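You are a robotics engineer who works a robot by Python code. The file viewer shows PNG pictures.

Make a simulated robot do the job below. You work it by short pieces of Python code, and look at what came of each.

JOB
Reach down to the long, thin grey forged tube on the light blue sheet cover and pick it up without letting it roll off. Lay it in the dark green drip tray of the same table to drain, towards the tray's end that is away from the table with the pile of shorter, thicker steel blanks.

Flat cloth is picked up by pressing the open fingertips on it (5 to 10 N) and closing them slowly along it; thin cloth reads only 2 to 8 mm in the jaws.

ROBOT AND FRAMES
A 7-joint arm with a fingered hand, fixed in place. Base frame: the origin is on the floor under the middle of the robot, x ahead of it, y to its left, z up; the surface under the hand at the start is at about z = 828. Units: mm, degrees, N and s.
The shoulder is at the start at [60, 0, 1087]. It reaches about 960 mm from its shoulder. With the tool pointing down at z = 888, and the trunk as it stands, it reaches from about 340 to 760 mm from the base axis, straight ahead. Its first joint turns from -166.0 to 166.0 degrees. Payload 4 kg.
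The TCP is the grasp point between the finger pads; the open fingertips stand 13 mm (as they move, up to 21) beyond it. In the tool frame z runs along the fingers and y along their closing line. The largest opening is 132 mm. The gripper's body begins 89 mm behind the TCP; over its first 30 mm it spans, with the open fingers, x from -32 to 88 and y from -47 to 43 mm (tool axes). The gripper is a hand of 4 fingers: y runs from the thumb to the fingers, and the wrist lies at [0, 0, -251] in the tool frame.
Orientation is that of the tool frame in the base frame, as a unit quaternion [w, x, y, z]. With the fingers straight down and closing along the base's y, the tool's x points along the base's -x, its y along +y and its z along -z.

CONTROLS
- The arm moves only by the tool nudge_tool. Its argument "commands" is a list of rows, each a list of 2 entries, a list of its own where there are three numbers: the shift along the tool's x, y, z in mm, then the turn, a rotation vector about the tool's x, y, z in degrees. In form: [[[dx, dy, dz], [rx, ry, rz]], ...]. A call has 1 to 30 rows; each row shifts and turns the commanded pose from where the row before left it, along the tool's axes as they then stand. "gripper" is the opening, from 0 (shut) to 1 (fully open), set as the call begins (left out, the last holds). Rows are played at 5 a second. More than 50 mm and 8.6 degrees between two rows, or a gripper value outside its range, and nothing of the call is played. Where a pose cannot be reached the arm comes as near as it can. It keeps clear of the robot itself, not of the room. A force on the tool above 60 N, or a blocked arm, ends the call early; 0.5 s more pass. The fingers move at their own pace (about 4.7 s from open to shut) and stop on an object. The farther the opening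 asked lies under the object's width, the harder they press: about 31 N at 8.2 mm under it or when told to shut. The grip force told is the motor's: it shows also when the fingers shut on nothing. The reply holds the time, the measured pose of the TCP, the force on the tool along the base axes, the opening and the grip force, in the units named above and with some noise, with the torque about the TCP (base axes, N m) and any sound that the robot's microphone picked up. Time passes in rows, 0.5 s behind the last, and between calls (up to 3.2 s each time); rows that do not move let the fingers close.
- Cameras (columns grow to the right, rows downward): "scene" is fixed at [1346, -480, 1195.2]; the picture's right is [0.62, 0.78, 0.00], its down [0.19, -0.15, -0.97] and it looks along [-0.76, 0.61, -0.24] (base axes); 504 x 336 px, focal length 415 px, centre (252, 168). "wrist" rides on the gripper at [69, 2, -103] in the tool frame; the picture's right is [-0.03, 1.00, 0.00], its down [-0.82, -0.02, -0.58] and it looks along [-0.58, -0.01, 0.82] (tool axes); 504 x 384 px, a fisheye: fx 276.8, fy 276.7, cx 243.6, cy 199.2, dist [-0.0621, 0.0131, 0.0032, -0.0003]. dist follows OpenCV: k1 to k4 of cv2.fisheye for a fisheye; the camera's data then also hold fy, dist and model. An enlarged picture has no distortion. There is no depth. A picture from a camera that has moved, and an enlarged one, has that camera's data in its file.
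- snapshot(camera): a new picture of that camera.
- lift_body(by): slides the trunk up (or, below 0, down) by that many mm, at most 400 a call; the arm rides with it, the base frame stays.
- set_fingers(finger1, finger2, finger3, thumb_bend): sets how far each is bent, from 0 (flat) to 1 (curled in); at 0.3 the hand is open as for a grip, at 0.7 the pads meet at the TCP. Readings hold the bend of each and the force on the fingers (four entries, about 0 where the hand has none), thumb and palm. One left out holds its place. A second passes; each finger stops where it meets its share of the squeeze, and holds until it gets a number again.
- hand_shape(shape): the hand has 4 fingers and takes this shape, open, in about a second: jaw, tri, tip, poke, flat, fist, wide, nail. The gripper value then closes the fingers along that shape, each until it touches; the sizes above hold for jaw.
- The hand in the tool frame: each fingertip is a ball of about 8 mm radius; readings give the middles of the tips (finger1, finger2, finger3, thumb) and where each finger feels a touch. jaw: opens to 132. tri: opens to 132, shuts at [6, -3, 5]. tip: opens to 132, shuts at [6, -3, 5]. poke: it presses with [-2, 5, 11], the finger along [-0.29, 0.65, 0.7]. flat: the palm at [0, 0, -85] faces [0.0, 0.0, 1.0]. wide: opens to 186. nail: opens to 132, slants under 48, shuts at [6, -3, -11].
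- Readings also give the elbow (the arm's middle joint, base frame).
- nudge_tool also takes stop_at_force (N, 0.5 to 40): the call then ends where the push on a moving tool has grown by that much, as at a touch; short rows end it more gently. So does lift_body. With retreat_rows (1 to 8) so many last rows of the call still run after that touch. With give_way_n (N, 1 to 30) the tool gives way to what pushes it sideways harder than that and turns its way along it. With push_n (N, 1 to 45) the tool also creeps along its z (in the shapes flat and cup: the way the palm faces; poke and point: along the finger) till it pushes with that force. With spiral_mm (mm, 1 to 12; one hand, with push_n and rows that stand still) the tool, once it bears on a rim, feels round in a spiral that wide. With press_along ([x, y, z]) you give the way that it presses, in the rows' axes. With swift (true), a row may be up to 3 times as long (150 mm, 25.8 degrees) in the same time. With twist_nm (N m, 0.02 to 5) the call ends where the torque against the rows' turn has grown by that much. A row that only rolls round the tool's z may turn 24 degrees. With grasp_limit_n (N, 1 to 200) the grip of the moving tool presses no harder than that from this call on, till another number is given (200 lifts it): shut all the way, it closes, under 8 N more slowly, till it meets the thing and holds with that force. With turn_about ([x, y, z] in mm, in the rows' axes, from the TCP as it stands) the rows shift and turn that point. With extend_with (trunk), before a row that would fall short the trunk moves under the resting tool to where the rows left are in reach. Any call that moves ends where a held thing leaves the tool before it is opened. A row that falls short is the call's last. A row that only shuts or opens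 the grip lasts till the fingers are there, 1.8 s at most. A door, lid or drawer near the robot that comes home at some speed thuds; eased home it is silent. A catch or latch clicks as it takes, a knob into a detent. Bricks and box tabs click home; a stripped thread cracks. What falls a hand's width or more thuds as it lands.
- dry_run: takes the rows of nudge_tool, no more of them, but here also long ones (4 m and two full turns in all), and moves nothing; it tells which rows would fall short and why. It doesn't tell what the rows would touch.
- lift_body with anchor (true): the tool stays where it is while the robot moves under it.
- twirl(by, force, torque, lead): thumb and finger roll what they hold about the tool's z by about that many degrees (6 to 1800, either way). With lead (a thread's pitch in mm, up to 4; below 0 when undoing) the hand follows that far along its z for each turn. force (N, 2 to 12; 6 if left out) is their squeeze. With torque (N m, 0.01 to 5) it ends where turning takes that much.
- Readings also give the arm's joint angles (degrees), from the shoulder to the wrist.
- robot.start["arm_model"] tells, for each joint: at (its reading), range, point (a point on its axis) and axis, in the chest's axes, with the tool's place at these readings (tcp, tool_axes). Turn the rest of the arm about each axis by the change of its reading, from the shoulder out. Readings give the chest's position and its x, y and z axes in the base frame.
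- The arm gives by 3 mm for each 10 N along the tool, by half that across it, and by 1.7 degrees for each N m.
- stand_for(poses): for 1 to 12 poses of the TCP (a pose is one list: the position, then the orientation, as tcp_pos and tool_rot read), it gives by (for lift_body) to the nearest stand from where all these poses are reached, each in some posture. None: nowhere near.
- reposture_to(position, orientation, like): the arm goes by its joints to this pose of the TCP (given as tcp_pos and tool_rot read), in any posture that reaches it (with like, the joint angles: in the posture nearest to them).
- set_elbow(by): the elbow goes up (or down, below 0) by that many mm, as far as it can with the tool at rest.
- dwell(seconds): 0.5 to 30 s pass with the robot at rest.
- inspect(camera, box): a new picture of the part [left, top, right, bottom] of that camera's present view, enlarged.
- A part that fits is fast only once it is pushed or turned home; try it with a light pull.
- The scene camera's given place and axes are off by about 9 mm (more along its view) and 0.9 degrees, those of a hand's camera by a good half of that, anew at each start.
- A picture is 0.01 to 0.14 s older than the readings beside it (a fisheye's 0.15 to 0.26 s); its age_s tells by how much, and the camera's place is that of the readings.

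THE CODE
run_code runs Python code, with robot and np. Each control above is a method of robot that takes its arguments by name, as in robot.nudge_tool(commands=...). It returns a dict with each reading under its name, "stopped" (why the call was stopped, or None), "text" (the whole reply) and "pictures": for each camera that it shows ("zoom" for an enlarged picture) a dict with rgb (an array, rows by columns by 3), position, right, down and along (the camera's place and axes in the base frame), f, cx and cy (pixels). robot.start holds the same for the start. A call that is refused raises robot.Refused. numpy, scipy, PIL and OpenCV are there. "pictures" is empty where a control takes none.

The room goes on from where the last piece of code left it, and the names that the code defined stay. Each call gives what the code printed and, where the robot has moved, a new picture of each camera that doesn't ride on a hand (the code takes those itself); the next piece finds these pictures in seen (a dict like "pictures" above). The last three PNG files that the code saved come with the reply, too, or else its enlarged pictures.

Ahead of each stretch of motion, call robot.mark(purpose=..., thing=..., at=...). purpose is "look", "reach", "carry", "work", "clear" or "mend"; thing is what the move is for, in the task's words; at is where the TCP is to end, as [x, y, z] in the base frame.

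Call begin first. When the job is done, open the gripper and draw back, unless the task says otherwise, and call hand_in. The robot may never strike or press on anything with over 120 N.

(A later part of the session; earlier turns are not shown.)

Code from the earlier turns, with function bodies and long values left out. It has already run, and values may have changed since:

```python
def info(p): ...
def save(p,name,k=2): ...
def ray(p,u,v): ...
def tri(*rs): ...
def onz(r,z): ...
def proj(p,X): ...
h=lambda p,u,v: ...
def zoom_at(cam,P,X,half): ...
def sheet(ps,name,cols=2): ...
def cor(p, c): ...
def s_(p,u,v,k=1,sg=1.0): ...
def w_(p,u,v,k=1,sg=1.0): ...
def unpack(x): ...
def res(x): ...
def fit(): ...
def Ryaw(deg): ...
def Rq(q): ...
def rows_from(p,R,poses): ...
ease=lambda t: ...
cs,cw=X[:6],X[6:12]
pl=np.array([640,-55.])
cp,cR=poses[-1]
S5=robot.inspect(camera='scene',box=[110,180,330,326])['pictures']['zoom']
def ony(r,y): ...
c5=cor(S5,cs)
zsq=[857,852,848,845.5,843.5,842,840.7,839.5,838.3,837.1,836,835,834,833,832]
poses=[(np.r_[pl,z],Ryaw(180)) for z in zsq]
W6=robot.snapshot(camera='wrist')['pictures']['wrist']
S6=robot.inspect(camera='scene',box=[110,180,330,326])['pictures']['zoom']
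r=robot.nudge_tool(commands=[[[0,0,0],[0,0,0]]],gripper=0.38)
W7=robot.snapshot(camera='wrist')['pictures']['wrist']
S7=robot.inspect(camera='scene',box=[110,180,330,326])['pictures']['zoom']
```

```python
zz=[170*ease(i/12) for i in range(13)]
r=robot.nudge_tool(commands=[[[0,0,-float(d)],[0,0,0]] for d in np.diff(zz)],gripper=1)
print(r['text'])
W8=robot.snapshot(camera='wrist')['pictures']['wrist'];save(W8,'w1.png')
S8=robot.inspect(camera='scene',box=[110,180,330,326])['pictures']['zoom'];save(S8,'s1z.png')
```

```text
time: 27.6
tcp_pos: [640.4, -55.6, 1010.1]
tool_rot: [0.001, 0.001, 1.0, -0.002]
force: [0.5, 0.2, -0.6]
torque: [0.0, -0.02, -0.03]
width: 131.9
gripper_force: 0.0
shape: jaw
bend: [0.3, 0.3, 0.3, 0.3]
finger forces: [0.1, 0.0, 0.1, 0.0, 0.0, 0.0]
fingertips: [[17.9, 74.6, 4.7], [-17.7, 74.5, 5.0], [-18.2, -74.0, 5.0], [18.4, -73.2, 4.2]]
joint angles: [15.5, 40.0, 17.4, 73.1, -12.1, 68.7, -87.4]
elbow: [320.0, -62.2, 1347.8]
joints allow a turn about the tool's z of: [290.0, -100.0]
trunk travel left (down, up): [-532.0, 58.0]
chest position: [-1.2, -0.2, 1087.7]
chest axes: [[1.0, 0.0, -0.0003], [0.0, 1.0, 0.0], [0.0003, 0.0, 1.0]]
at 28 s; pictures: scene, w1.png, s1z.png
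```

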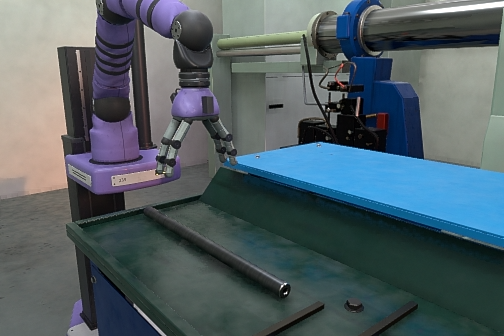

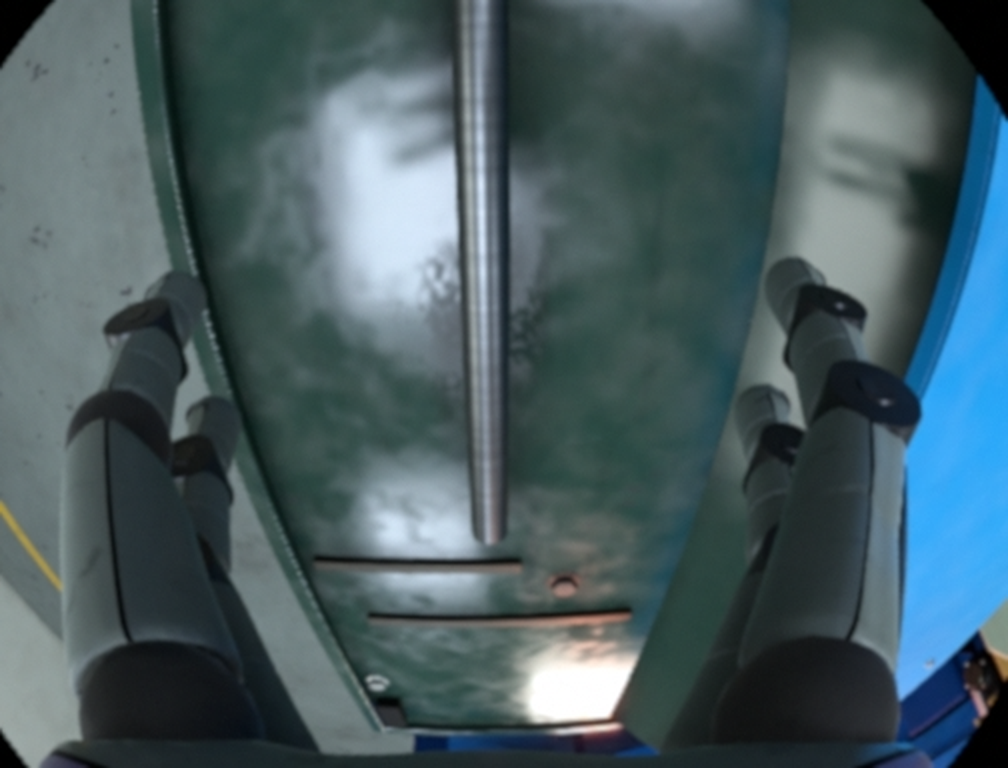

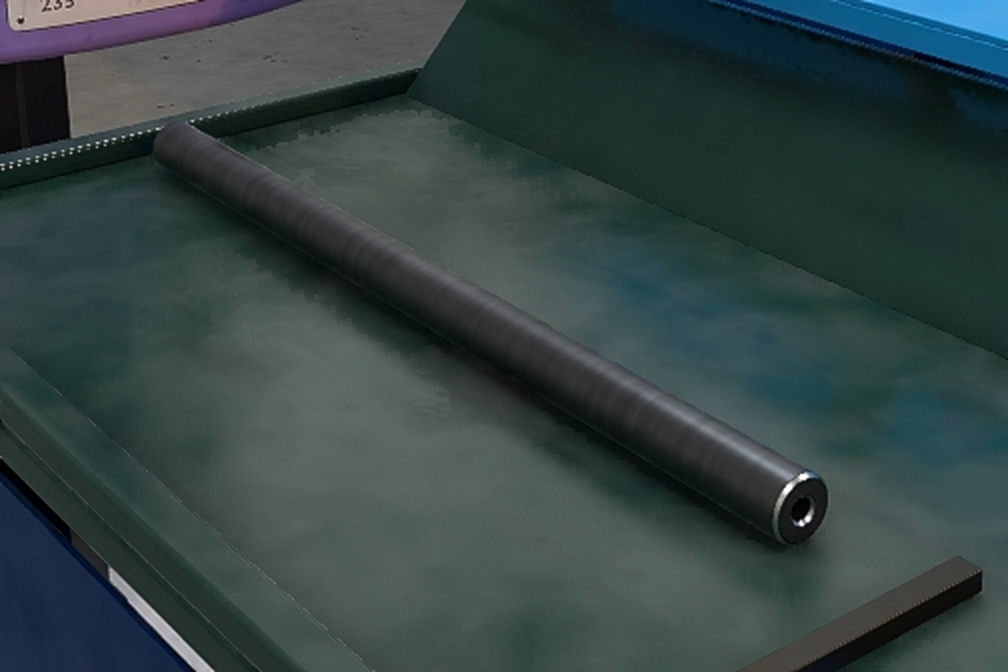

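Request:
hand_in()

```text
Handed in.
```

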